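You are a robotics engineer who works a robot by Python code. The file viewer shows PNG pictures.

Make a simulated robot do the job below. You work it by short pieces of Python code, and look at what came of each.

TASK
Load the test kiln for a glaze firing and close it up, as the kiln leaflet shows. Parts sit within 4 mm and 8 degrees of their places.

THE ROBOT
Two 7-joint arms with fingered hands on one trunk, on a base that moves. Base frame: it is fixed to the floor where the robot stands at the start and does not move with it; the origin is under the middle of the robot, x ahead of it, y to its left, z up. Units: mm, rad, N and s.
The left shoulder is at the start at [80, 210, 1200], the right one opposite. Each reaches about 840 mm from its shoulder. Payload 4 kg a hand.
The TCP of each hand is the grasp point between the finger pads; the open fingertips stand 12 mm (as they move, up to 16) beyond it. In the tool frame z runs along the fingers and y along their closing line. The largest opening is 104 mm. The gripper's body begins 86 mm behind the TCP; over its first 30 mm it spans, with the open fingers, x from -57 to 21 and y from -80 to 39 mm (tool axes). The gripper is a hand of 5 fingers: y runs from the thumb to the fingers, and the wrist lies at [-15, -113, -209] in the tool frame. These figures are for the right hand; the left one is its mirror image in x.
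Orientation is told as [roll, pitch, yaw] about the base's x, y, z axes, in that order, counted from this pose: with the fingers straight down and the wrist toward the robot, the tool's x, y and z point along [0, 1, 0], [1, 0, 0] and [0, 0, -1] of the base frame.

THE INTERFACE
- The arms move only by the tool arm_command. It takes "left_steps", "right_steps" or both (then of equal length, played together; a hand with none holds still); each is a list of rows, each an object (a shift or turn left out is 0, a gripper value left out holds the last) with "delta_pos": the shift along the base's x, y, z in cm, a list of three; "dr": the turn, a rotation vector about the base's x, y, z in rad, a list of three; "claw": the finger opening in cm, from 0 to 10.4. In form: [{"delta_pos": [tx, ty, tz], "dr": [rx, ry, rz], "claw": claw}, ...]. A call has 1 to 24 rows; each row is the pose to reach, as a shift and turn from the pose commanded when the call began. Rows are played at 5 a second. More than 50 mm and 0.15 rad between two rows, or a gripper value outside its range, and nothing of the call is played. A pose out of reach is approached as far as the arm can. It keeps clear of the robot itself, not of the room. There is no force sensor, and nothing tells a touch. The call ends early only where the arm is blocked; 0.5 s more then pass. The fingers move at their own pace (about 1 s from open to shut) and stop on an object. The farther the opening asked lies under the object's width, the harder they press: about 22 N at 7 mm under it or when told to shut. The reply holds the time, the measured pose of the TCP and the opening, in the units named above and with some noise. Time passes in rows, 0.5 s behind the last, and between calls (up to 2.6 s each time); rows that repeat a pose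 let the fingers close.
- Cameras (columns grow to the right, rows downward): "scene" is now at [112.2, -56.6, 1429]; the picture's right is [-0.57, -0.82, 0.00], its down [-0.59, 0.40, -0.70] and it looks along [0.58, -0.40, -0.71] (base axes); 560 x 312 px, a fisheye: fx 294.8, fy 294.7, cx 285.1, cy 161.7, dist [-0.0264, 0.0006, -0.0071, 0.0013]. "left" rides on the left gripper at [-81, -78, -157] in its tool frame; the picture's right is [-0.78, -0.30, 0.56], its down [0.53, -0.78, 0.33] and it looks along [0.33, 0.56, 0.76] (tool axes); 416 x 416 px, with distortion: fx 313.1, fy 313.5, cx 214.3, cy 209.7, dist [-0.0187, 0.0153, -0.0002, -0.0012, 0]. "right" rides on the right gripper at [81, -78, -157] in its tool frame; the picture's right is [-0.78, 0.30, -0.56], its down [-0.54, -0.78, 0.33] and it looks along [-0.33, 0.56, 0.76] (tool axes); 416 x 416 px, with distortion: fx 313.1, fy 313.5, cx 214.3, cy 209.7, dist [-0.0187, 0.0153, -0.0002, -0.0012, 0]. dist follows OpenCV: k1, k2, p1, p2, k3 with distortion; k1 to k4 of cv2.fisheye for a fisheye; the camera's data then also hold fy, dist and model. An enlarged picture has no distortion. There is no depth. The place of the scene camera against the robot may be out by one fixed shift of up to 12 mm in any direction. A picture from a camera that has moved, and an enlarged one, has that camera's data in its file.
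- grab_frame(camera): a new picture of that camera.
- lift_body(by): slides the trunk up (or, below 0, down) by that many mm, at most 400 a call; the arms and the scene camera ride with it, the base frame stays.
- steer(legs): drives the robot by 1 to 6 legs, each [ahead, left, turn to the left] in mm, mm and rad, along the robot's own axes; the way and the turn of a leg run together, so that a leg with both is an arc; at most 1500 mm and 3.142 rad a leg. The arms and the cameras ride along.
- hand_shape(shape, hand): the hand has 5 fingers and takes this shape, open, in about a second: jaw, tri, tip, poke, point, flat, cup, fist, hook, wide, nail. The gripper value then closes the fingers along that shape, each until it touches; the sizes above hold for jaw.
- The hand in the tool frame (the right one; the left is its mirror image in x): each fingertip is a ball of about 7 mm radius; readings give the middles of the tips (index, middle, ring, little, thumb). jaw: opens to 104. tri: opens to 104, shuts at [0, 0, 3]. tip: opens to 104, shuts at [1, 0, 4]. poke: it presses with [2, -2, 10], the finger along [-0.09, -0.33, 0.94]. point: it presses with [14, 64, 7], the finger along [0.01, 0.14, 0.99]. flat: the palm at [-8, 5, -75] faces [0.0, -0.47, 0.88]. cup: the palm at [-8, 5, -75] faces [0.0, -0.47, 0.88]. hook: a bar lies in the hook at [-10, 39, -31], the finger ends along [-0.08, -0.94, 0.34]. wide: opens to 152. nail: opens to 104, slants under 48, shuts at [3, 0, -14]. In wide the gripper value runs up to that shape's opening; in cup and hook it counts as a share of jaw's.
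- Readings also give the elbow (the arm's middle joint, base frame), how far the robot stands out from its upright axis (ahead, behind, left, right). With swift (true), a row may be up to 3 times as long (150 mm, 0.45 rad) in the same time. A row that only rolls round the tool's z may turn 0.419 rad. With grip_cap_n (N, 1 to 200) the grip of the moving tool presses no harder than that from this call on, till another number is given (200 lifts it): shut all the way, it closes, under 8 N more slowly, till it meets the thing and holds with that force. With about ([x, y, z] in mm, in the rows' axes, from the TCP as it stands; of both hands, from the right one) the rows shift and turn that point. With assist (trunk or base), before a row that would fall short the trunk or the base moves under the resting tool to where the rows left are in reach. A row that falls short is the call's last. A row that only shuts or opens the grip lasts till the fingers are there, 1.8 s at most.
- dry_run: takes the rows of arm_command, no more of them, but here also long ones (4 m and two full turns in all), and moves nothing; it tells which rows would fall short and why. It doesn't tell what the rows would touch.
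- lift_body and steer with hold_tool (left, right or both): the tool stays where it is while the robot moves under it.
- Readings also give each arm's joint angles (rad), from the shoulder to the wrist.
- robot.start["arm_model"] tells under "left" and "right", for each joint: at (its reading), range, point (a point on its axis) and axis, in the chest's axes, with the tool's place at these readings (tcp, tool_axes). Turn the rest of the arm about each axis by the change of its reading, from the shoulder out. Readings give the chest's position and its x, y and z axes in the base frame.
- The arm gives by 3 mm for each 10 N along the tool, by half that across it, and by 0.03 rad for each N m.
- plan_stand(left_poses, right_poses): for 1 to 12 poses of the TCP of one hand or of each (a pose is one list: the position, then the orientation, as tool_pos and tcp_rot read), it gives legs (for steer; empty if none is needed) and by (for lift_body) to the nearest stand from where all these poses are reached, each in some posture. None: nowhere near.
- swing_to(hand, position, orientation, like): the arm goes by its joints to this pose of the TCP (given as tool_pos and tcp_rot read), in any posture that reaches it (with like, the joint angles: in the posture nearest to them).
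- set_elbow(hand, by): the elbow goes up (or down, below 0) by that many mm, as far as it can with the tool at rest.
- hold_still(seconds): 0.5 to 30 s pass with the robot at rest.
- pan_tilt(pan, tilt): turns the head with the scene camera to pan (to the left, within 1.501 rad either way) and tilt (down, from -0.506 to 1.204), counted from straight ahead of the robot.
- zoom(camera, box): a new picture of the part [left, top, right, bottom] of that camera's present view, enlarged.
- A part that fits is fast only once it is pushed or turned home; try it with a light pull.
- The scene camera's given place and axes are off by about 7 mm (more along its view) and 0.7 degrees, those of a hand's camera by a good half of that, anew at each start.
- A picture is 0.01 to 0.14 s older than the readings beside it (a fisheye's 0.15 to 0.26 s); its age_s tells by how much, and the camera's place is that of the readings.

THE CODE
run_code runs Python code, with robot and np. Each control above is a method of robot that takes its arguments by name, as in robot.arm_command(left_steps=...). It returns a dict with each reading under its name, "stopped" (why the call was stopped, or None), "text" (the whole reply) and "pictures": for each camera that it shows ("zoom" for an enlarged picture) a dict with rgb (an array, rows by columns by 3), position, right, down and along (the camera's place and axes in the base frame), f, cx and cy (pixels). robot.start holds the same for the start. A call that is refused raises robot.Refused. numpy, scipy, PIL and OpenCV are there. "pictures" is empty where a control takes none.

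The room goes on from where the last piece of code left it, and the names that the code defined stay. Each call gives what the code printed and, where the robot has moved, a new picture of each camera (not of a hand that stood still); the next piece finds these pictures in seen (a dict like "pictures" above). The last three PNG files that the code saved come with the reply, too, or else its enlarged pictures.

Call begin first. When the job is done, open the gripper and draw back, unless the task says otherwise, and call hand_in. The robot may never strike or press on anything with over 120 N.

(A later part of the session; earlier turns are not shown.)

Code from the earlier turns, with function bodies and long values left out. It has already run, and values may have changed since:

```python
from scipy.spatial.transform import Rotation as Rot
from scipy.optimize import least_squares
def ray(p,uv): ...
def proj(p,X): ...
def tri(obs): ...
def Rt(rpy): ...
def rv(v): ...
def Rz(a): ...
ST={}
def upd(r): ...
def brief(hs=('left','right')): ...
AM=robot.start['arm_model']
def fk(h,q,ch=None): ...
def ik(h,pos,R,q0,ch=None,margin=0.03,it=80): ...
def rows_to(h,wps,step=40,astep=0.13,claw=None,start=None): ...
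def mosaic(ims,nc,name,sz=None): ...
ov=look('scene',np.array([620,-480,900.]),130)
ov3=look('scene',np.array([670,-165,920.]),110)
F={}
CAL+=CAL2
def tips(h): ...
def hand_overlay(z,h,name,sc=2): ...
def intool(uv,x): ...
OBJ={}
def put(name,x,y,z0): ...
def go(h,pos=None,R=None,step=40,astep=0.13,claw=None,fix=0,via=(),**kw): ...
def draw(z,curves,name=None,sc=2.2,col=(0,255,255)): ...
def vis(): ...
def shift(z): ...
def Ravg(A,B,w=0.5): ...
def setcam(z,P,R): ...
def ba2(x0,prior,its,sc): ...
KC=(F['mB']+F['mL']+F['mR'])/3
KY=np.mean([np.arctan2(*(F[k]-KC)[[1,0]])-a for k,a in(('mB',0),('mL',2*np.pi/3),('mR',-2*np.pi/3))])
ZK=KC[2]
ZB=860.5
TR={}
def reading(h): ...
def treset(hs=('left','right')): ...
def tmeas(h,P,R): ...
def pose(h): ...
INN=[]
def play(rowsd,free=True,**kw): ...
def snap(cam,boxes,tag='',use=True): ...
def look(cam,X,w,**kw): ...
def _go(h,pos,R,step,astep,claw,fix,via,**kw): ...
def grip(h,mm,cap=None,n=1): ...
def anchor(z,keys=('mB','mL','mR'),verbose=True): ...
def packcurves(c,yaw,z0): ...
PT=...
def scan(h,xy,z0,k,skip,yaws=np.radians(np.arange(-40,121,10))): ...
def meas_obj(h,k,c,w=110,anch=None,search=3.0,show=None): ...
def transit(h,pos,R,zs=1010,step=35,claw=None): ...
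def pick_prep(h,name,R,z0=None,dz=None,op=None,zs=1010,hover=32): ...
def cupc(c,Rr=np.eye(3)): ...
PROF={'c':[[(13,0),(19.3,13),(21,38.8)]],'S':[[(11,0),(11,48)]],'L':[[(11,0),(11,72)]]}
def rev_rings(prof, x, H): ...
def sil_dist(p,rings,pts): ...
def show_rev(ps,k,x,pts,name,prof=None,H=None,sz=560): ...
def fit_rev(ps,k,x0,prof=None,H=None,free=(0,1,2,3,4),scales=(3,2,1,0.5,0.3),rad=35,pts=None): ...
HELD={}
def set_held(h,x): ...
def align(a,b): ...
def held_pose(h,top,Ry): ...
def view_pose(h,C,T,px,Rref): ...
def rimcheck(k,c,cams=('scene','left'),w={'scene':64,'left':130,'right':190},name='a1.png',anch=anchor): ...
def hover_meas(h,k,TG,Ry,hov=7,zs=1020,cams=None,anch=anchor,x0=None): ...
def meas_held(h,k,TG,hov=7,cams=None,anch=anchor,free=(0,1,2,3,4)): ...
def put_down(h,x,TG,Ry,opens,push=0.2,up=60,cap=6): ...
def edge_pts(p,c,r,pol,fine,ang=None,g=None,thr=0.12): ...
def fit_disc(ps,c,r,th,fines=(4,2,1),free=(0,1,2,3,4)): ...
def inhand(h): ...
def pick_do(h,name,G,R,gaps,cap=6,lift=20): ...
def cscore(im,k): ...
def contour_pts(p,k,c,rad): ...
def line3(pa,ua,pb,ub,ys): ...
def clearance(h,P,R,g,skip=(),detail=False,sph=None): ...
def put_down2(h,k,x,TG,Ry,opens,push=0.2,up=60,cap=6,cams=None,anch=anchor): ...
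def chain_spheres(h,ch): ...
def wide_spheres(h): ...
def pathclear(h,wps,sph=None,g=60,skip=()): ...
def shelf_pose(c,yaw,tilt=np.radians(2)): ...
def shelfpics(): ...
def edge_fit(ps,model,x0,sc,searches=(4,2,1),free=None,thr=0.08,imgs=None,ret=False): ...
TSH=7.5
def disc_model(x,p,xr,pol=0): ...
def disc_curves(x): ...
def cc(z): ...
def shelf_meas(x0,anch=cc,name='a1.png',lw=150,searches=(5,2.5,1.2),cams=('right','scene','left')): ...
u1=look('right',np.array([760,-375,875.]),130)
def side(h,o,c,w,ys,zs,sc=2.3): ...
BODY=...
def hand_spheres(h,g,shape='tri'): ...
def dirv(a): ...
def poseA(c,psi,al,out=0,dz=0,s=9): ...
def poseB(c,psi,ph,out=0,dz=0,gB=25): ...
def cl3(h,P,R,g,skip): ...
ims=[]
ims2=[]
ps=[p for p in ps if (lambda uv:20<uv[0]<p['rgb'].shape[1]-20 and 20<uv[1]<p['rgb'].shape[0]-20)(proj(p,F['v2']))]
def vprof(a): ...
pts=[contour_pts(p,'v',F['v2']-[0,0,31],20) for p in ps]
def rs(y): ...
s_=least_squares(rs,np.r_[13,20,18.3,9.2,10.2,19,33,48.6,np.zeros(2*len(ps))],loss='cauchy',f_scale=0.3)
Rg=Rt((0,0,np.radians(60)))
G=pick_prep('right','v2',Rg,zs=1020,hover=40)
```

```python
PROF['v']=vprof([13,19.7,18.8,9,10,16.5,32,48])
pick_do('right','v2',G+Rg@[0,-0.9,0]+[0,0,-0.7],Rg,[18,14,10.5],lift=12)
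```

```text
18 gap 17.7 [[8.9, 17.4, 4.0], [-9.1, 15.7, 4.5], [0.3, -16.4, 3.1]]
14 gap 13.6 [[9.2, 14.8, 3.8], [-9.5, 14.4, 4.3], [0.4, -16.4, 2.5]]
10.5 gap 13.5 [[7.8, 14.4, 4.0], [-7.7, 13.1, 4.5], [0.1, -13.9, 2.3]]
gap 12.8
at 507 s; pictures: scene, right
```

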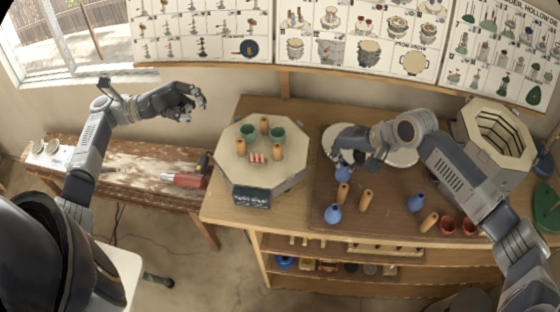

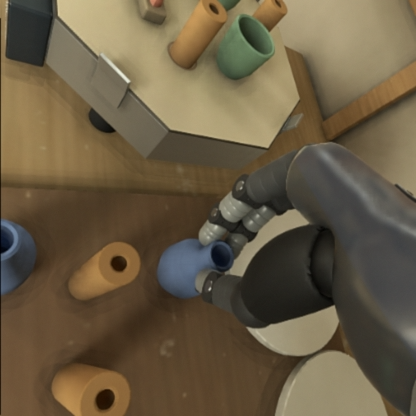

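```python
import os; print(os.path.getmtime('a2.png'))
HELD['right']=dict(top=np.array([0,0.9,-3.2]),ax=np.array([0,0,-1.]))
TG=np.array([625,-488,ZB+62.3]); Ry=Rt((0,0,np.radians(35)))
Pp,Rpp=held_pose('right',TG+[0,0,12],Ry); print(pathclear('right',[((640,-430,Pp[2]),Rg),(Pp,Rpp)],g=14))
go('right',Pp,Rpp,via=[((640,-430,Pp[2]),Rg)],step=15,astep=0.06,fix=1)
go('right',Pp-[0,0,6],Rpp,step=4,fix=1)
x=meas_held('right','v',TG,cams=[('left',110),('scene',70),('right',200)],anch=cc)
```

```text
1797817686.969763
(31.3, 'L2')
top off [1.79 0.8  5.25] bottom off [-0.63  1.66  5.31] tilt [0.78 2.23] inl 0.36
at 512 s; pictures: scene, right, a1.png
```

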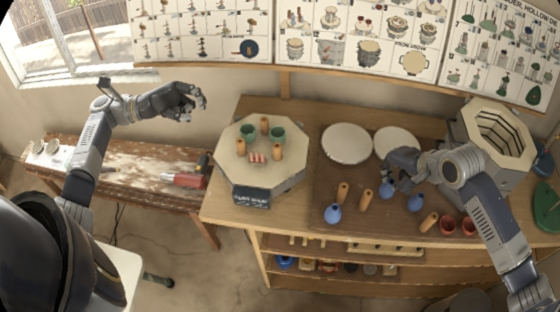

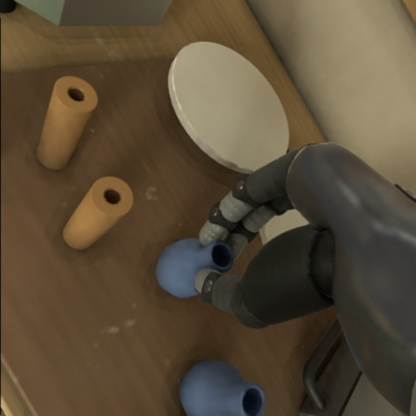

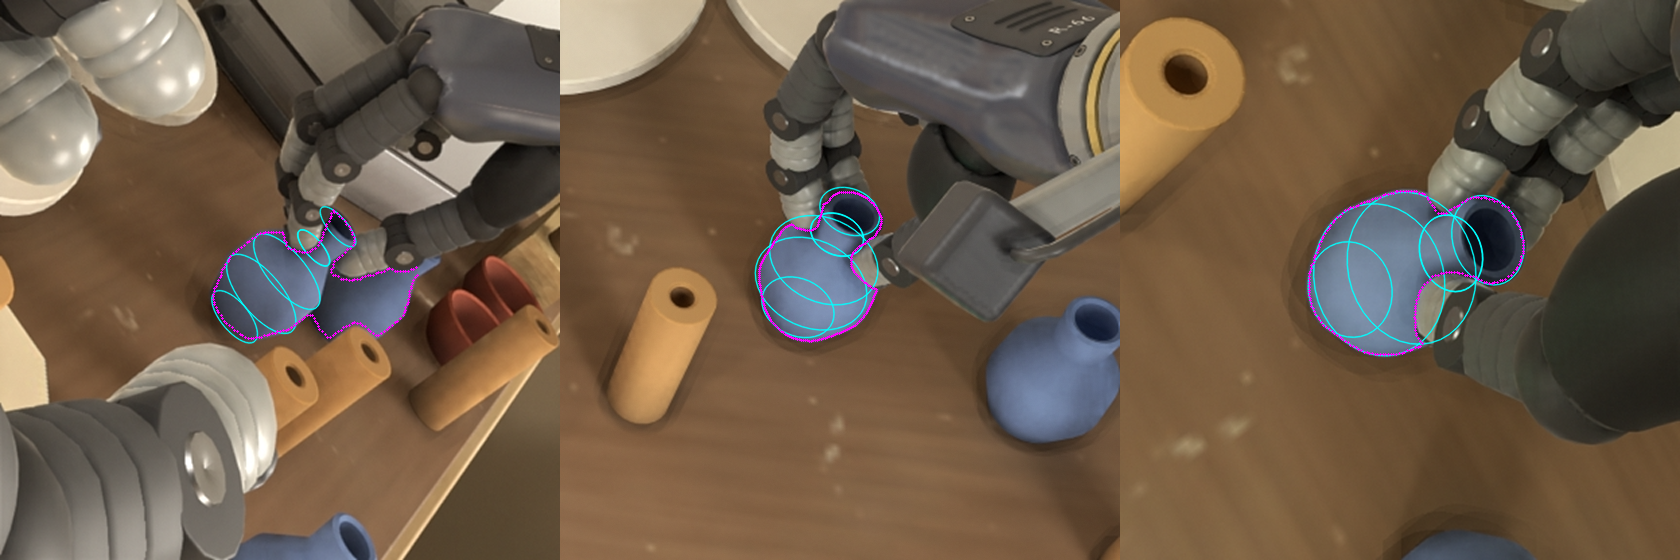

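```python
put_down('right',x,TG,Ry,[19,27],up=70)
f,p=meas_obj('right','v',TG); print(f); F['v2']=f[0]; put('v2',*f[0][:2],ZB)
go('right',(540,-520,1100),Rt((0,0,0)),via=[((610,-490,1060),None)],step=30,astep=0.1)
go('left',(540,-120,1130),Rt((0,0,-0.3))@rv([-0.3,0,0]),via=[((570,-60,1140),Rt((-0.7,0,-0.3)))],step=30,astep=0.1)
r=upd(robot.steer(legs=[[60,0,0]])); treset(); brief(); print(r['stands out'])
upd(robot.pan_tilt(pan=0.1,tilt=1.0))
```

```text
held top [-0.68  2.64 -2.67] axis [ -2.06   1.37 -57.25]
open 27.4
(array([ 625.92, -487.93,  922.8 ]), np.float64(6.946383640175153), 0.039047530096324994, 1.0, 0.4539387102885861)
note left reading off by [-2.4 -2.6 -1.2] [ 0. -0. -1.]
left [600.5, -121.7, 1127.3] [0.0, -0.302, -0.301] gap 29.1 q [1.48, 1.18, -1.412, 2.337, 0.939, -1.101, 0.51] elb [258.5, 151.7, 1180.7]
right [599.9, -520.9, 1099.0] [0.002, 0.001, 0.0] gap 27.6 q [0.984, 1.094, -1.246, 2.21, 0.768, -1.723, 0.885] elb [380.1, -773.1, 1153.5]
t 526.9 base [172.2, -332.8, -0.004] chest [173.8, -332.0, 1299.4] stopped None
[490.0, 270.0, 563.0, 514.0]
at 528 s; pictures: scene, right, left, 884_zoom.png
```

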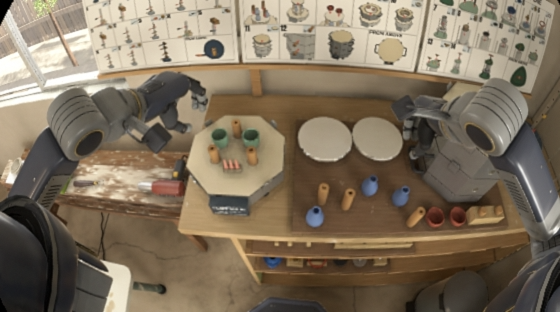

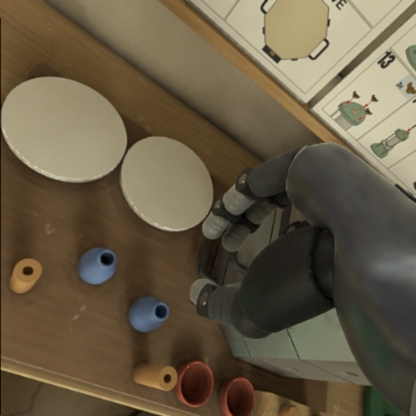

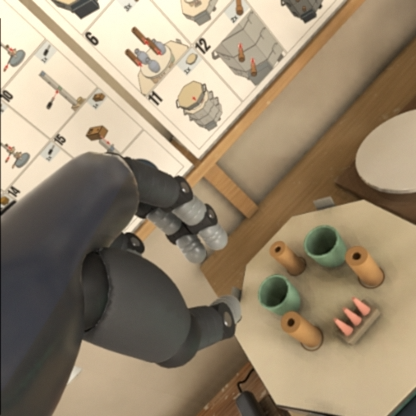

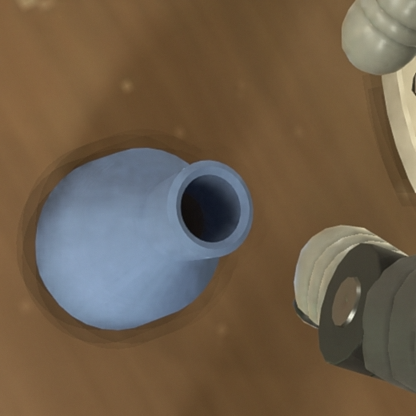

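```python
def oct_pts(c,yaw,ap,z,n=14,m=0.08,skip_tab=True):
    X=[];T=[];O=[]
    for i in range(8):
        o=dirv(yaw+i*np.pi/4); t=dirv(yaw+i*np.pi/4+np.pi/2); s=np.linspace(-1+m,1-m,n)*ap*np.tan(np.pi/8)
        if skip_tab and i%2: s=s[np.abs(s)>19]
        for a in s: X.append([c[0],c[1],z]+o*ap+t*a); T.append(t); O.append(o)
    return np.array(X),np.array(T),np.array(O)
def kfloor_model(x,p,xr):
    X,T,O=oct_pts(x[:2],x[3],x[4],x[2]); return X,T,O,np.full(len(X),-1)
pp=[anchor(ov3),anchor(CAL[31]),anchor(CAL[7])]
for p in pp: print(edge_fit([p],kfloor_model,[KC[0],KC[1],ZK,KY,118.7],[1,1,1,.01,1],(2,1),free=(0,1,3,4),thr=0.2))
xk,info=edge_fit(pp,kfloor_model,[KC[0],KC[1],ZK,KY,118.7],[1,1,1,.01,1],(2,1),thr=0.2); print(xk,KC,np.degrees([xk[3],KY]),info)
def anchor2(z,verbose=True):
    p=cc(z); x,info=edge_fit([p],kfloor_model,xk,[1,1,1,.01,1],(3,1.5,0.8),free=(0,1),thr=0.2)
    d=np.r_[xk[:2]-x[:2],0]
    if info[0]>=12: p['position']=p['position']+d
    if verbose: print(z['cam'],'anchor2',d[:2],info[:2])
    return p
b=look('scene',KC,115); anchor2(b); anchor(b)
r=upd(robot.hand_shape(shape='hook',hand='right')); grip('right',104,6,n=4); r=upd(robot.hold_still(seconds=1.5)); print(r['right_fingertips'])
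```

```text
scene anchor [[-0.43, 0.05], [-0.39, 0.12], [-0.43, 0.12]]
left anchor [[0.15, 0.13], [0.09, 0.18], [0.09, 0.04]]
right anchor [[-0.84, -1.83], [-0.67, -1.97], [-0.65, -1.55]]
(array([ 671.19, -153.36,  919.39,    0.06,  118.93]), (75, 87, [87]))
(array([ 671.21, -153.25,  919.39,    0.06,  118.88]), (52, 76, [76]))
(array([ 671.26, -153.3 ,  919.39,    0.06,  119.39]), (66, 76, [76]))
[ 671.32 -153.26  919.21    0.06  119.  ] [ 671.42 -153.31  919.39] [3.54 3.59] (159, 243, [86, 75, 82])
scene anchor2 [0.26 0.43] (62, 82)
scene anchor [[0.37, 0.41], [0.24, 0.46], [0.4, 0.48]]
[[8.5, 33.2, -16.1], [-10.9, 37.3, -9.7], [-28.0, 32.9, -15.4], [-47.0, 22.1, -30.1], [50.0, 48.2, -41.9]]
at 532 s; pictures: scene, right, 891_zoom.png
```

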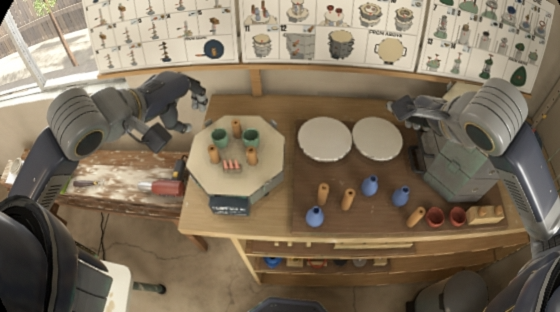

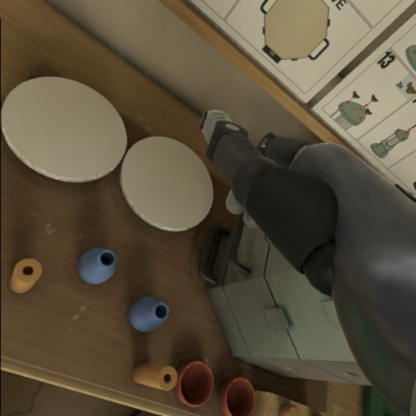

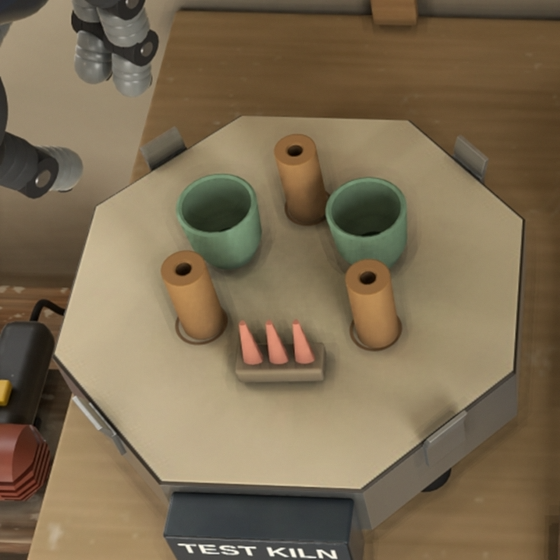

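```python
go('left',(600,-150,1075),Rt((-1.3,0,-0.3)),step=30,astep=0.1,fix=1)
HK=[]
for y in (-0.55,0.7):
    go('right',(610,-440,1010),Rt((0,0,y)),step=30,astep=0.1,fix=1)
    P,R=pose('right'); z=look('left',P+R@[0,40,-30],90); HK.append((cc(z),P,R)); hand_overlay(z,'right',f'a{len(HK)}.png',2.2)
```

```text
at 542 s; pictures: scene, right, left, a1.png, a2.png
```

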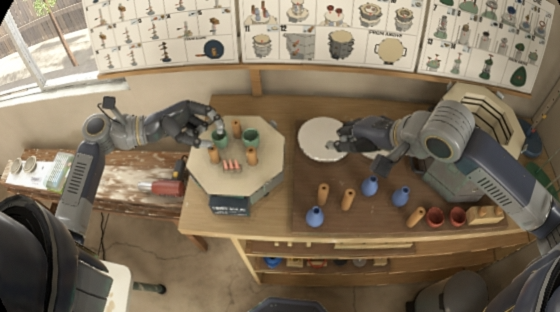

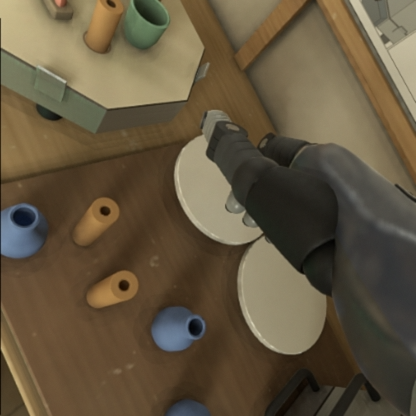

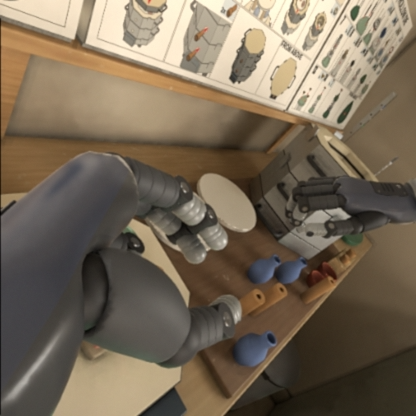

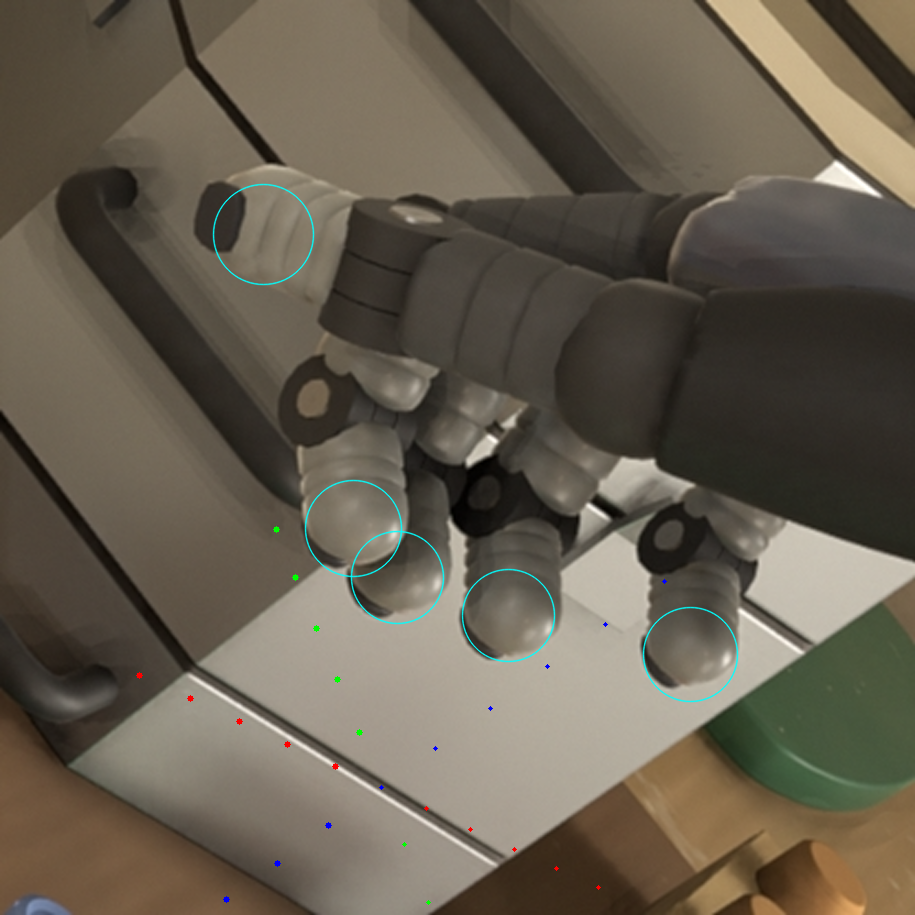

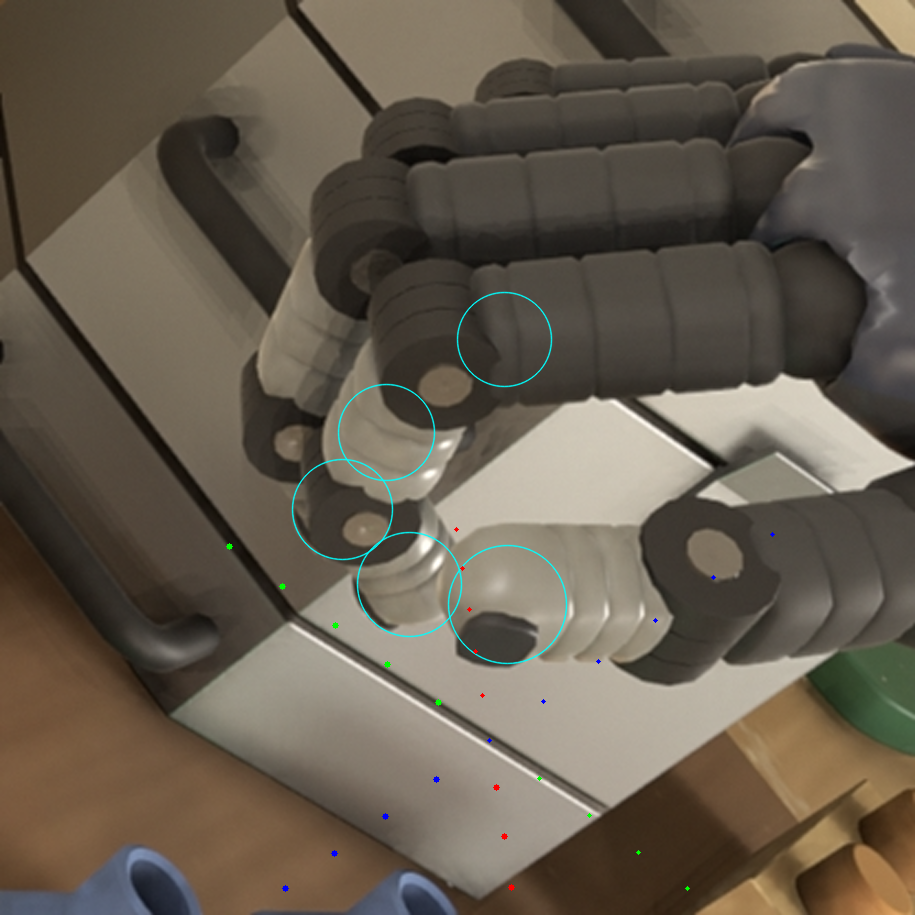

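```python
def intoolcam(p,P,R):
    q=dict(p); q['position']=R.T@(p['position']-P)
    for k in('right','down','along'): q[k]=R.T@p[k]
    return q
T1,T2=[intoolcam(*a) for a in HK]; u=lambda a:np.array(a)/2.2-.27
print('iDIP disc',tri([(T1,u((313,398))),(T2,u((363,530)))]),'itip',tri([(T1,u((353,517))),(T2,u((402,580)))]))
def atx(T,uv,x): d=ray(T,u(uv)); return T['position']+d*(x-T['position'][0])/d[0]
print('iPIP',atx(T2,(446,386),19),'mDIP',atx(T2,(293,441),-3),'mPIP',atx(T2,(377,270),-2),'rDIP',atx(T1,(484,493),-21),'lDIP',atx(T1,(668,537),-40))
```

```text
iDIP disc (array([ 17.72,  49.35, -22.89]), [0.1, 0.1]) itip (array([  8.92,  34.71, -16.54]), [0.3, 0.3])
iPIP [ 19.    58.67 -45.97] mDIP [ -3.    54.68 -17.1 ] mPIP [ -2.    66.49 -44.06] rDIP [-21.    48.47 -23.26] lDIP [-40.    36.32 -37.93]
at 542 s; pictures: none, as the robot has not moved
```

```python
HOOK={'i':[(8.7,34,-16.3,7),(10,49.3,-22.9,7.5),(10.5,58.7,-46,9.5),(10,25,-80,12)],'m':[(-11,37.3,-10,7),(-10.5,54.7,-17,8),(-10,66.5,-44,10),(-9,28,-80,12)],
'r':[(-28,32.5,-15.5,7),(-28,48.5,-23.3,7.5),(-28,58,-47,9.5),(-27,24,-80,12)],'l':[(-47,22.5,-30,7),(-46,36.3,-38,7.5),(-46,44,-58,9),(-45,18,-84,12)],'t':[(50,48.5,-41.5,8),(44,30,-52,10),(30,5,-72,13),(8,-30,-90,20)]}
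HS={k:chain_spheres('right',[v]) for k,v in HOOK.items()}; HOOKS=np.concatenate(list(HS.values())+[chain_spheres('right',BODY)])
def ddisc(s,P,R,c):
    X=P+s[:,:3]@R.T; dr=np.hypot(X[:,0]-c[0],X[:,1]-c[1])-72; dz=np.maximum(c[2]-TSH-X[:,2],X[:,2]-c[2])
    return float((np.where((dr>0)&(dz>0),np.hypot(dr,dz),np.maximum(dr,dz))-s[:,3]).min())
def poseA(c,psi,out=0,dz=0,prm=None):
    al,de,ro,rt=prm or APRM
    R=Rt((0,0,psi+np.radians(de)))@rv([np.radians(al),0,0])@rv([0,np.radians(ro),0])
    P=np.array(c)+dirv(psi)*rt+[0,0,-TSH-12]-R@np.array(HOOK['i'][0][:3])
    for _ in range(5): P[2]+=ddisc(HS['i'][:4],P,R,c)+0.4
    return P+dirv(psi)*out+[0,0,dz],R
c=F['H1']
for al in (6,12,18):
  for de in (10,16,22):
    for ro in (-4,0,4):
        P,R=poseA(c,-0.2,prm=(al,de,ro,64.5)); low=((P+HOOKS[:,:3]@R.T)[:,2]-HOOKS[:,3]).min()-ZB
        print(al,de,ro,{k:round(ddisc(s[4:] if k=='i' else s,P,R,c),1) for k,s in HS.items()},'board %.1f'%low,sorted([(round(v),k) for k,v in clearance('right',P+dirv(-0.2)*18,R,0,skip=['H1'],sph=HOOKS,detail=True).items()])[:2],round(clearance('right',P,R,0,sph=HOOKS,detail=True)['H2']))
```

```text
6 10 -4 {'i': 3.6, 'm': 7.6, 'r': 2.8, 'l': 6.2, 't': 3.0} board 2.5 [(11, 'H2'), (34, 'leaflet')] 5
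6 10 0 {'i': 3.7, 'm': 8.7, 'r': 4.8, 'l': 6.7, 't': 4.8} board 1.1 [(10, 'H2'), (36, 'leaflet')] 4
6 10 4 {'i': 3.9, 'm': 9.7, 'r': 6.9, 'l': 7.1, 't': 6.7} board -0.3 [(9, 'H2'), (38, 'leaflet')] 3
6 16 -4 {'i': 3.1, 'm': 7.8, 'r': 5.1, 'l': 10.5, 't': 0.7} board 2.5 [(14, 'H2'), (33, 'leaflet')] 7
6 16 0 {'i': 3.3, 'm': 9.2, 'r': 6.7, 'l': 11.0, 't': 3.0} board 1.1 [(13, 'H2'), (34, 'leaflet')] 6
6 16 4 {'i': 3.5, 'm': 10.5, 'r': 8.5, 'l': 11.5, 't': 5.4} board -0.3 [(12, 'H2'), (35, 'leaflet')] 5
6 22 -4 {'i': 2.4, 'm': 8.2, 'r': 7.4, 'l': 14.5, 't': -0.5} board 2.5 [(17, 'H2'), (32, 'leaflet')] 10
6 22 0 {'i': 2.6, 'm': 9.5, 'r': 8.8, 'l': 15.1, 't': 1.5} board 1.1 [(16, 'H2'), (31, 'leaflet')] 9
6 22 4 {'i': 2.9, 'm': 10.8, 'r': 10.3, 'l': 15.6, 't': 3.6} board -0.3 [(15, 'H2'), (31, 'leaflet')] 8
12 10 -4 {'i': 4.8, 'm': 6.9, 'r': 2.2, 'l': 7.8, 't': 4.2} board 3.1 [(12, 'H2'), (17, 'leaflet')] 6
12 10 0 {'i': 4.9, 'm': 8.3, 'r': 3.9, 'l': 7.7, 't': 6.1} board 1.7 [(11, 'H2'), (19, 'leaflet')] 5
12 10 4 {'i': 5.0, 'm': 9.7, 'r': 5.8, 'l': 7.8, 't': 7.9} board 0.3 [(10, 'H2'), (21, 'leaflet')] 4
12 16 -4 {'i': 4.2, 'm': 7.2, 'r': 4.6, 'l': 11.9, 't': 1.8} board 3.1 [(15, 'H2'), (16, 'leaflet')] 8
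12 16 0 {'i': 4.4, 'm': 8.5, 'r': 5.9, 'l': 12.0, 't': 3.9} board 1.7 [(14, 'H2'), (17, 'leaflet')] 7
12 16 4 {'i': 4.6, 'm': 9.8, 'r': 7.5, 'l': 12.1, 't': 6.1} board 0.3 [(13, 'H2'), (18, 'leaflet')] 6
12 22 -4 {'i': 3.5, 'm': 7.5, 'r': 7.1, 'l': 15.8, 't': -0.3} board 3.1 [(14, 'leaflet'), (19, 'H2')] 11
12 22 0 {'i': 3.8, 'm': 8.8, 'r': 8.1, 'l': 16.0, 't': 2.2} board 1.7 [(14, 'leaflet'), (18, 'H2')] 10
12 22 4 {'i': 4.1, 'm': 10.0, 'r': 9.4, 'l': 16.2, 't': 4.5} board 0.3 [(14, 'leaflet'), (16, 'H2')] 9
18 10 -4 {'i': 5.7, 'm': 6.2, 'r': 1.7, 'l': 9.6, 't': 5.3} board 3.8 [(0, 'leaflet'), (14, 'H2')] 8
18 10 0 {'i': 5.9, 'm': 7.6, 'r': 3.1, 'l': 8.8, 't': 7.5} board 2.4 [(1, 'leaflet'), (12, 'H2')] 6
18 10 4 {'i': 6.0, 'm': 8.9, 'r': 4.7, 'l': 8.6, 't': 9.3} board 1.1 [(3, 'leaflet'), (10, 'H2')] 4
18 16 -4 {'i': 5.1, 'm': 6.4, 'r': 4.2, 'l': 13.5, 't': 3.0} board 3.7 [(-1, 'leaflet'), (17, 'H2')] 10
18 16 0 {'i': 5.4, 'm': 7.7, 'r': 5.2, 'l': 13.0, 't': 5.0} board 2.4 [(-1, 'leaflet'), (15, 'H2')] 8
18 16 4 {'i': 5.6, 'm': 9.0, 'r': 6.5, 'l': 12.9, 't': 7.0} board 1.0 [(0, 'leaflet'), (14, 'H2')] 6
18 22 -4 {'i': 4.4, 'm': 6.8, 'r': 6.8, 'l': 17.2, 't': 0.3} board 3.7 [(-3, 'leaflet'), (21, 'H2')] 13
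18 22 0 {'i': 4.7, 'm': 8.0, 'r': 7.5, 'l': 16.9, 't': 2.7} board 2.4 [(-3, 'leaflet'), (19, 'H2')] 11
18 22 4 {'i': 5.0, 'm': 9.2, 'r': 8.5, 'l': 16.9, 't': 5.1} board 1.0 [(-3, 'leaflet'), (17, 'H2')] 9
at 542 s; pictures: none, as the robot has not moved
```

```python
APRM=(10,12,-3,65.5); PH=np.radians(35); PSI=np.radians(-12); PSK=np.radians(-24)
def sdist(s1,P1,R1,s2,P2,R2):
    A_=P1+s1[:,:3]@R1.T; B_=P2+s2[:,:3]@R2.T
    return float((np.linalg.norm(A_[:,None]-B_[None],axis=2)-s1[:,3][:,None]-s2[:,3][None]).min())
def top3(h,P,R,sph,skip): return sorted([(round(v,1),k) for k,v in clearance(h,P,R,0,skip=skip,sph=sph,detail=True).items()])[:3]
BS=hand_spheres('left',25); BSo=hand_spheres('left',40)
CK=np.r_[KC[:2],ZK+47.8+TSH]
path=[(F['H1'],PSI),(F['H1']+[-8,0,45],PSI),(F['H1']+[-45,5,113],PSI),(CK+[0,0,30],PSK),(CK,PSK)]
qa=np.array(ST['right_joint angles']); qb=np.array([1.2,1.1,-1.4,2.0,0.9,-1.1,0.5])
for (c0,p0_),(c1,p1_) in zip(path[:-1],path[1:]):
    for s in (0,0.33,0.66,1):
        c=c0+(c1-c0)*s; ps_=p0_+(p1_-p0_)*s; A_=poseA(c,ps_); B_=poseB(c,ps_,PH)
        qa,ea=ik('right',*A_,qa); qb,eb=ik('left',*B_,qb)
        print(c.round(0),top3('right',*A_,HOOKS,['H1'])[:2],top3('left',*B_,BS,['H1'])[:2],round(sdist(HOOKS,*A_,BS,*B_)),qa.round(1),round(ea),qb.round(1),round(eb))
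```

```text
[ 759. -373.  892.] [(5.7, 'H2'), (37.8, 'leaflet')] [(23.0, 'L1'), (28.9, 'kiln')] 26 [ 0.2  1.  -1.4  0.9  0.7 -1.   0.8] 0 [ 0.4  0.3 -1.3  1.4 -0.9 -0.7  1.3] 0
[ 757. -373.  907.] [(12.9, 'H2'), (34.8, 'leaflet')] [(27.0, 'L1'), (34.1, 'kiln')] 26 [ 0.2  1.1 -1.4  0.9  0.7 -1.1  0.8] 0 [ 0.4  0.3 -1.3  1.4 -0.9 -0.7  1.3] 0
[ 754. -373.  922.] [(25.8, 'H2'), (32.2, 'leaflet')] [(31.7, 'L1'), (43.2, 'kiln')] 26 [ 0.2  1.1 -1.4  1.   0.7 -1.1  0.8] 0 [ 0.5  0.3 -1.3  1.5 -0.8 -0.7  1.2] 0
[ 751. -373.  937.] [(29.0, 'leaflet'), (34.3, 'H2')] [(37.8, 'L1'), (54.9, 'kiln')] 26 [ 0.2  1.1 -1.4  1.   0.7 -1.2  0.9] 0 [ 0.5  0.3 -1.3  1.6 -0.8 -0.7  1.1] 0
[ 751. -373.  937.] [(29.0, 'leaflet'), (34.3, 'H2')] [(37.8, 'L1'), (54.9, 'kiln')] 26 [ 0.2  1.1 -1.4  1.   0.7 -1.2  0.9] 0 [ 0.5  0.3 -1.3  1.6 -0.8 -0.7  1.1] 0
[ 739. -372.  959.] [(26.1, 'leaflet'), (51.4, 'H2')] [(43.3, 'L1'), (69.8, 'kiln')] 26 [ 0.3  1.1 -1.4  1.1  0.7 -1.2  0.9] 0 [ 0.5  0.2 -1.4  1.7 -0.7 -0.8  1. ] 0
[ 727. -370.  982.] [(24.1, 'leaflet'), (71.8, 'H2')] [(52.4, 'L1'), (80.2, 'kiln')] 26 [ 0.3  1.1 -1.4  1.2  0.7 -1.3  0.9] 0 [ 0.5  0.2 -1.4  1.7 -0.7 -0.8  1. ] 0
[ 714. -368. 1005.] [(24.9, 'leaflet'), (93.4, 'H2')] [(64.3, 'L1'), (93.8, 'kiln')] 26 [ 0.3  1.2 -1.4  1.3  0.7 -1.4  0.9] 0 [ 0.6  0.2 -1.4  1.8 -0.7 -0.9  0.9] 0
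[ 714. -368. 1005.] [(24.9, 'leaflet'), (93.4, 'H2')] [(64.3, 'L1'), (93.8, 'kiln')] 26 [ 0.3  1.2 -1.4  1.3  0.7 -1.4  0.9] 0 [ 0.6  0.2 -1.4  1.8 -0.7 -0.9  0.9] 0
[ 700. -297. 1005.] [(34.7, 'leaflet'), (84.1, 'kiln')] [(61.7, 'kiln'), (63.1, 'SR')] 26 [ 0.1  1.2 -1.4  1.2  0.7 -1.5  1.1] 0 [ 1.4  0.4 -2.1  2.  -0.4 -0.7  0.8] 0
[ 686. -226. 1005.] [(45.0, 'leaflet'), (57.1, 'cR')] [(18.0, 'SR'), (32.1, 'pack')] 26 [-0.1  1.2 -1.3  1.1  0.7 -1.5  1.3] 0 [ 1.6  0.8 -2.2  2.1 -0.3 -0.5  0.9] 0
[ 671. -153. 1005.] [(21.0, 'cR'), (21.9, 'SB')] [(23.6, 'pack'), (25.3, 'SL')] 26 [-0.4  1.3 -1.3  0.8  0.7 -1.5  1.4] 0 [ 1.7  1.1 -2.2  2.  -0.1 -0.2  1. ] 0
[ 671. -153. 1005.] [(21.0, 'cR'), (21.9, 'SB')] [(23.6, 'pack'), (25.3, 'SL')] 26 [-0.4  1.3 -1.3  0.8  0.7 -1.5  1.4] 0 [ 1.7  1.1 -2.2  2.  -0.1 -0.2  1. ] 0
[ 671. -153.  995.] [(12.9, 'cR'), (15.7, 'SB')] [(15.6, 'pack'), (20.1, 'SL')] 26 [-0.4  1.2 -1.3  0.8  0.7 -1.5  1.4] 0 [ 1.7  1.  -2.2  2.  -0.1 -0.2  1. ] 0
[ 671. -153.  985.] [(7.2, 'cR'), (12.8, 'SB')] [(9.6, 'pack'), (17.7, 'SL')] 26 [-0.4  1.2 -1.3  0.8  0.7 -1.5  1.4] 0 [ 1.8  1.  -2.2  2.  -0.1 -0.1  0.9] 0
[ 671. -153.  975.] [(6.3, 'cR'), (12.7, 'SB')] [(7.9, 'pack'), (9.6, 'SL')] 26 [-0.4  1.2 -1.3  0.8  0.7 -1.4  1.4] 0 [ 1.8  1.  -2.2  2.  -0.2 -0.1  0.9] 0
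at 542 s; pictures: none, as the robot has not moved
```

```python
def go2(targets,step=10,astep=0.03,free=True,claw=None,**kw):
    """targets: list of dict h->(P,R); both hands, same number of rows"""
    rows={'left':[],'right':[]}; st={h:pose(h) for h in rows}; cur=dict(st)
    for tg in targets:
        n=1
        for h in rows: n=max(n,int(np.ceil(max(np.linalg.norm(tg[h][0]-cur[h][0])/step,np.linalg.norm(Rot.from_matrix(tg[h][1]@cur[h][1].T).as_rotvec())/astep))))
        for h in rows:
            v=Rot.from_matrix(tg[h][1]@cur[h][1].T).as_rotvec()
            for i in range(1,n+1):
                rows[h].append({'delta_pos':list((cur[h][0]+(tg[h][0]-cur[h][0])*i/n-st[h][0])/10),'dr':list(Rot.from_matrix(rv(v*i/n)@cur[h][1]@st[h][1].T).as_rotvec())})
        cur=dict(tg)
    r=play(rows,free=free,**kw)
    if r['stopped']: raise RuntimeError('stopped')
    return r
def rigid(c0,c1,Rr,ps=None):
    ps=ps or {h:pose(h) for h in('left','right')}
    return {h:(np.array(c1)+Rr@(P-c0),Rr@R) for h,(P,R) in ps.items()}
ck=CK+[0,0,50]
go('left',*poseB(ck,PSK,PH,out=50,dz=20),via=[((560,-90,1100),Rt((-0.5,-0.3,-0.3)))],step=25,astep=0.1,claw=40)
go('right',*poseA(ck,PSK),via=[((660,-350,1060),Rt((0,0,0)))],step=25,astep=0.1,fix=2)
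go('left',*poseB(ck,PSK,PH),step=20,fix=2); brief()
c0=ck; p0_=PSK
for s in np.linspace(0,1,6)[1:]:
    c1=ck+(F['H1']+[-45,5,113]-ck)*s; p1_=PSK+(PSI-PSK)*s
    go2([rigid(c0,c1,Rz(p1_-p0_))]); c0,p0_=c1,p1_
    print(c1.round(0),INN[-2][1],INN[-1][1],np.round(ST['left_joint angles'],2),ST['chest position'],ST['t'])
```

```text
left [623.5, -132.4, 1024.5] [0.007, -0.61, -0.425] gap 40.2 q [1.504, -0.29, -0.881, 2.105, 0.88, -1.293, -1.107] elb [225.5, -218.8, 1010.3]
right [693.6, -181.6, 999.7] [-0.047, 0.172, -0.208] gap 39.9 q [-0.367, 1.281, -1.267, 0.885, 0.681, -1.566, 1.377] elb [524.7, -459.9, 1207.0]
t 553.3 base [171.9, -332.8, -0.004] chest [171.8, -331.2, 1298.2] stopped None
[ 680. -196. 1021.] [-0.28 -2.09  1.82] [ 0.86 -1.52  1.54] [ 1.4  -0.45 -0.92  2.14  0.71 -1.15 -1.11] [171.8, -331.4, 1298.2] 554.8
[ 689. -239. 1017.] [ 1.38 -1.64  0.39] [-0.09 -1.37  1.23] [ 1.33 -0.6  -1.    2.12  0.55 -0.97 -1.12] [172.3, -332.3, 1298.1] 556.2
[ 697. -282. 1013.] [-1.29 -0.1  -1.38] [ 0.17 -2.02 -0.47] [ 1.28 -0.74 -1.07  2.06  0.41 -0.78 -1.14] [172.3, -332.6, 1298.6] 558.2
[ 706. -325. 1009.] [-0.66 -1.11  2.22] [-1.72 -0.37  1.09] [ 1.27 -0.86 -1.16  1.97  0.27 -0.59 -1.13] [172.2, -332.5, 1298.6] 559.8
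[ 714. -368. 1005.] [-1.39  1.46 -0.52] [ 0.33  0.42 -0.65] [ 1.3  -1.   -1.2   1.86  0.17 -0.41 -1.18] [172.9, -333.6, 1297.5] 561.8
at 562 s; pictures: scene, right, left
```

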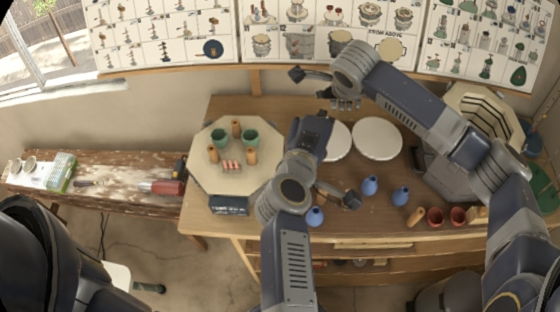

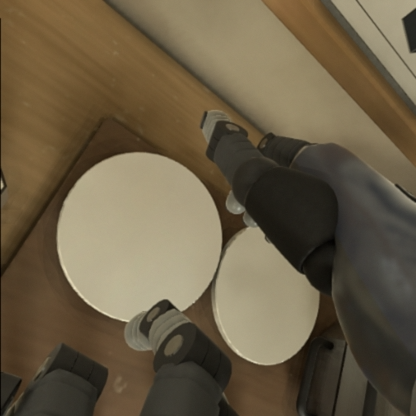

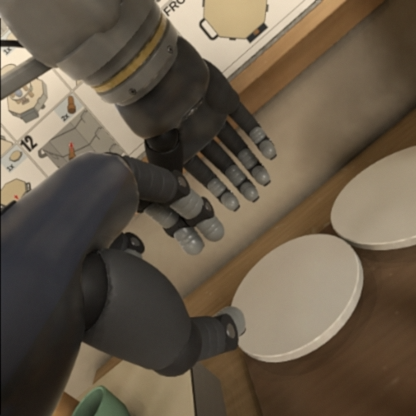

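```python
brief(); print(robot.dry_run(left_steps=rows_to('left',[poseB(F['H1'],PSI,PH,out=45,dz=50),poseB(F['H1'],PSI,PH)],step=20))['text'])
def postures(h,P,R,n=60):
    rg=np.array(AM[h]['range']); out=[]; rs_=np.random.RandomState(0)
    for i in range(n):
        q,e=ik(h,P,R,rg[:,0]+(rg[:,1]-rg[:,0])*rs_.uniform(.1,.9,7))
        if e<1: out.append((fk(h,q)[2][3],q,np.min(np.minimum(q-rg[:,0],rg[:,1]-q))))
    out.sort(key=lambda a:a[0][2]); last=[]
    for el,q,m in out:
        if m>0.15 and all(np.abs(q-l).max()>0.35 for l in last): print(el.round(0),q.round(2),round(m,2)); last.append(q)
postures('left',*poseB(F['H1'],PSI,PH)); print(); postures('left',*poseB(CK,PSK,PH))
```

```text
left [661.1, -357.4, 1003.9] [0.007, -0.605, -0.217] gap 40.2 q [1.299, -1.002, -1.204, 1.857, 0.168, -0.41, -1.176] elb [163.4, -364.1, 1143.6]
right [742.2, -392.5, 979.9] [-0.051, 0.177, 0.001] gap 39.9 q [0.318, 1.147, -1.344, 1.325, 0.696, -1.421, 0.925] elb [499.3, -646.6, 1171.1]
t 561.8 base [171.9, -332.8, -0.004] chest [172.9, -333.6, 1297.5] stopped None
every row is in reach
left fingertips at the last pose, as now bent (base frame): [[729.0, -375.0, 903.0], [734.0, -359.0, 902.0], [676.0, -330.0, 932.0], [674.0, -318.0, 936.0], [687.0, -358.0, 872.0]]
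[ 258. -128.  997.] [-0.65  0.1   0.02  1.4  -0.99 -0.47  1.07] 1.16
[ 266. -118.  997.] [-0.26  0.11 -0.41  1.4   2.15  0.51 -2.02] 0.71
[ 276. -105.  998.] [ 0.08  0.14 -0.8   1.4   2.16  0.55 -1.97] 0.7
[ 241. -155.  999.] [-1.39  0.15  0.88  1.4   2.15  0.39 -2.2 ] 0.48
[ 241. -156.  999.] [-1.39  0.15  0.88  1.4  -0.99 -0.39  0.94] 0.48
[ 239. -159.  999.] [ 1.7  -0.16 -2.19  1.4   2.15  0.38 -2.22] 0.17
[ 287.  -94. 1000.] [ 0.26  0.18 -1.04  1.4  -0.96 -0.59  1.22] 1.16
[ 223. -193. 1007.] [-1.68  0.27  1.32  1.4  -0.93 -0.28  0.71] 0.19
[ 222. -194. 1007.] [ 1.46 -0.27 -1.81  1.4   2.21  0.28 -2.43] 0.41
[ 314.  -69. 1008.] [ 0.45  0.29 -1.36  1.4   2.22  0.68 -1.8 ] 0.64
[ 217. -209. 1011.] [ 1.43 -0.32 -1.72  1.4  -0.87 -0.24  0.59] 0.44
[ 357.  -42. 1028.] [ 0.49  0.45 -1.6   1.4  -0.83 -0.81  1.5 ] 0.96
[ 207. -261. 1035.] [ 1.41 -0.5  -1.49  1.4  -0.26 -0.13 -0.26] 0.46
[ 207. -276. 1043.] [ 1.42 -0.55 -1.44  1.4   0.09 -0.13 -0.68] 0.45
[ 207. -283. 1047.] [-1.71  0.57  1.73  1.4   0.24 -0.13 -0.85] 0.15
[ 208. -298. 1057.] [-1.7   0.63  1.78  1.4   0.54 -0.15 -1.22] 0.17
[ 214. -326. 1080.] [ 1.49 -0.74 -1.27  1.4   0.85 -0.23 -1.67] 0.38
[ 486.  -36. 1132.] [ 0.28  0.95 -2.07  1.4   2.66  1.14 -1.15] 0.2
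[ 245. -375. 1135.] [ 1.62 -0.97 -1.05  1.4  -2.14  0.43  1.  ] 0.18
[ 246. -375. 1136.] [-1.52  0.97  2.09  1.4  -2.14  0.43  1.  ] 0.35

[ 173. -162. 1010.] [ 0.48 -0.23 -0.02  1.96  1.06 -0.99 -1.14] 0.6
[ 160. -134. 1011.] [ 0.07 -0.24  0.31  1.97  1.09 -0.91 -1.08] 0.6
[ 187. -187. 1011.] [ 0.88 -0.24 -0.34  1.96  1.03 -1.07 -1.19] 0.6
[ 157. -124. 1012.] [-0.07 -0.25  0.42  1.96 -2.04  0.88  2.08] 0.6
[ 202. -210. 1014.] [ 1.19 -0.28 -0.58  1.96 -2.15  1.15  1.9 ] 0.6
[ 205. -215. 1015.] [ 1.23 -0.29 -0.62  1.97  0.98 -1.16 -1.25] 0.6
[ 144.  -77. 1020.] [-0.51 -0.34  0.75  1.97  1.14 -0.74 -0.97] 0.6
[ 229. -244. 1023.] [-1.62  0.37  2.34  1.96  0.93 -1.26 -1.33] 0.23
[ 247. -261. 1031.] [ 1.66 -0.44 -0.88  1.96 -2.26  1.33  1.76] 0.21
[ 139.   14. 1053.] [-0.98 -0.58  0.95  1.97  1.16 -0.45 -0.74] 0.57
[ 319. -309. 1072.] [-1.14  0.68  2.17  1.96  0.71 -1.55 -1.6 ] 0.39
[ 157.   82. 1097.] [-1.21 -0.8   0.96  1.97  0.95 -0.21 -0.34] 0.35
[ 176.  114. 1126.] [-1.33 -0.92  0.94  1.97  0.31 -0.12  0.42] 0.23
[ 182.  122. 1135.] [-1.36 -0.96  0.93  1.96 -0.05 -0.11  0.81] 0.19
[ 409. -324. 1142.] [-0.84  0.99  2.22  1.96 -2.71  1.75  1.23] 0.16
[ 204.  143. 1162.] [ 1.68  1.06 -2.25  1.96 -0.81 -0.17  1.66] 0.18
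at 562 s; pictures: scene
```

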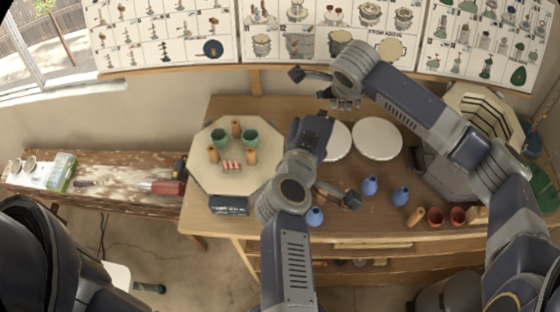

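```python
r=upd(robot.set_elbow(hand='left',by=-110)); brief(['left']); print(pose('left')[0])
TR['left']['v']+=1; tmeas('left',*reading('left'))
ps=[cc(snap('right',[[30,120,260,350]])[0]),cc(look('left',F['H1'],190))]
x,info=edge_fit(ps,lambda a,b,c:disc_model(a,b,c,-1),np.r_[F['H1'],0,0],[1,1,1,.014,.014],(3,1.5,1),free=(0,1,2)); print(x,info)
for p in ps: print(edge_fit([p],lambda a,b,c:disc_model(a,b,c,-1),np.r_[F['H1'],0,0],[1,1,1,.014,.014],(3,1.5,1),free=(0,1)))
go('left',*poseB(F['H1'],PSI,PH,out=70,dz=110),step=20)
wp=[poseA(F['H1']+[-20,0,60],PSI),poseA(F['H1'],PSI,out=17,dz=33),poseA(F['H1'],PSI,out=17,dz=10)]
print(pathclear('right',wp,HOOKS),pathclear('right',wp,HOOKS,skip=['H1','H2']))
go('right',*wp[-1],via=wp[:-1],step=15,fix=2); brief()
z=look('left',F['H1']+dirv(PSI)*80,110); hand_overlay(z,'right','a1.png',2)
```

```text
left [663.5, -357.7, 1003.2] [0.007, -0.607, -0.217] gap 40.2 q [1.122, -0.487, -1.475, 1.857, -0.532, -0.524, 0.031] elb [168.7, -243.1, 1034.8]
t 563.4 base [171.9, -332.8, -0.004] chest [173.3, -333.6, 1296.3] stopped None
[ 662.13 -358.48 1004.28]
[ 758.26 -373.79  893.13    0.      0.  ] (206, 249, [128, 121])
(array([ 758.28, -374.2 ,  892.  ,    0.  ,    0.  ]), (121, 127, [127]))
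(array([ 759.51, -373.62,  892.  ,    0.  ,    0.  ]), (89, 122, [122]))
(3.5, 'H1') (11.6, 'leaflet')
Traceback (most recent call last):
  File "code104", line 10, in <module>
    go('right',*wp[-1],via=wp[:-1],step=15,fix=2); brief()
    ~~^^^^^^^^^^^^^^^^^^^^^^^^^^^^^^^^^^^^^^^^^^^
  File "code35", line 48, in go
    if c['cabinet']<15 or c['leaflet']<15: raise RuntimeError(f'guard {c}')
                                           ^^^^^^^^^^^^^^^^^^^^^^^^^^^^^^^^
RuntimeError: guard {'cabinet': 521.7276192990378, 'leaflet': 11.639784074654905}
at 565 s; pictures: scene, left, 923_zoom.png, 925_zoom.png
```

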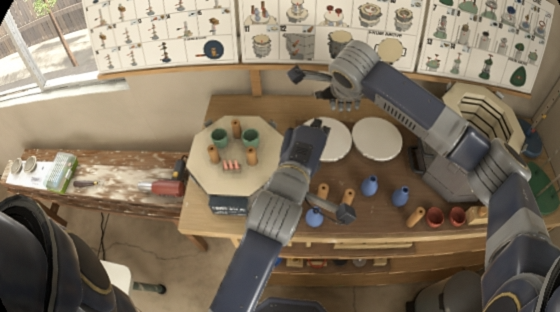

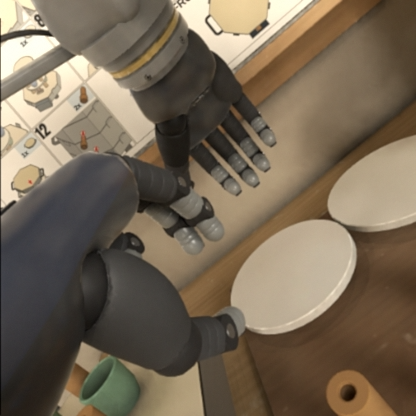

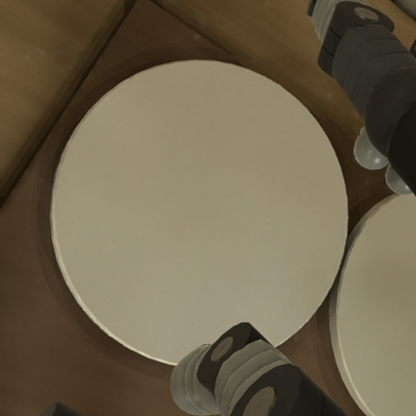

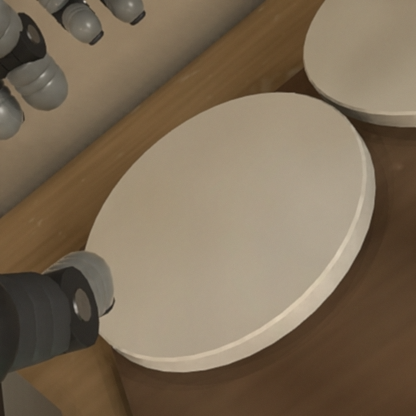

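```python
F['H1']=np.array([758.9,-373.8,892.2]); OBJ['H1']=[(758.9,-373.8,72,884.7,892.2),(768,-368,36,ZB,885)]
flat_=(3,12,-3,65.5)
wp=[poseA(F['H1']+[-20,0,60],PSI,prm=flat_),poseA(F['H1'],PSI,out=18,dz=35,prm=flat_),poseA(F['H1'],PSI,out=18,dz=12,prm=flat_),poseA(F['H1'],PSI,out=17,dz=4)]
print(pathclear('right',wp,HOOKS),pathclear('right',wp,HOOKS,skip=['H1','H2']))
go('right',*wp[-1],via=wp[:-1],step=12,astep=0.05,fix=2); brief()
z=look('left',F['H1']+dirv(PSI)*80,110); hand_overlay(z,'right','a1.png',2)
```

```text
(4.1, 'H1') (21.9, 'leaflet')
left [638.6, -348.7, 1001.2] [-0.004, -0.607, -0.211] gap 40.2 q [0.876, -0.419, -1.302, 1.922, -0.592, -0.536, 0.187] elb [154.1, -209.6, 1028.2]
right [803.3, -400.8, 869.3] [-0.054, 0.173, 0.001] gap 39.9 q [0.15, 1.059, -1.36, 0.82, 0.681, -1.042, 0.782] elb [503.9, -598.8, 1147.4]
t 568.6 base [171.9, -332.8, -0.004] chest [172.3, -333.6, 1299.1] stopped None
at 569 s; pictures: scene, right, a1.png
```

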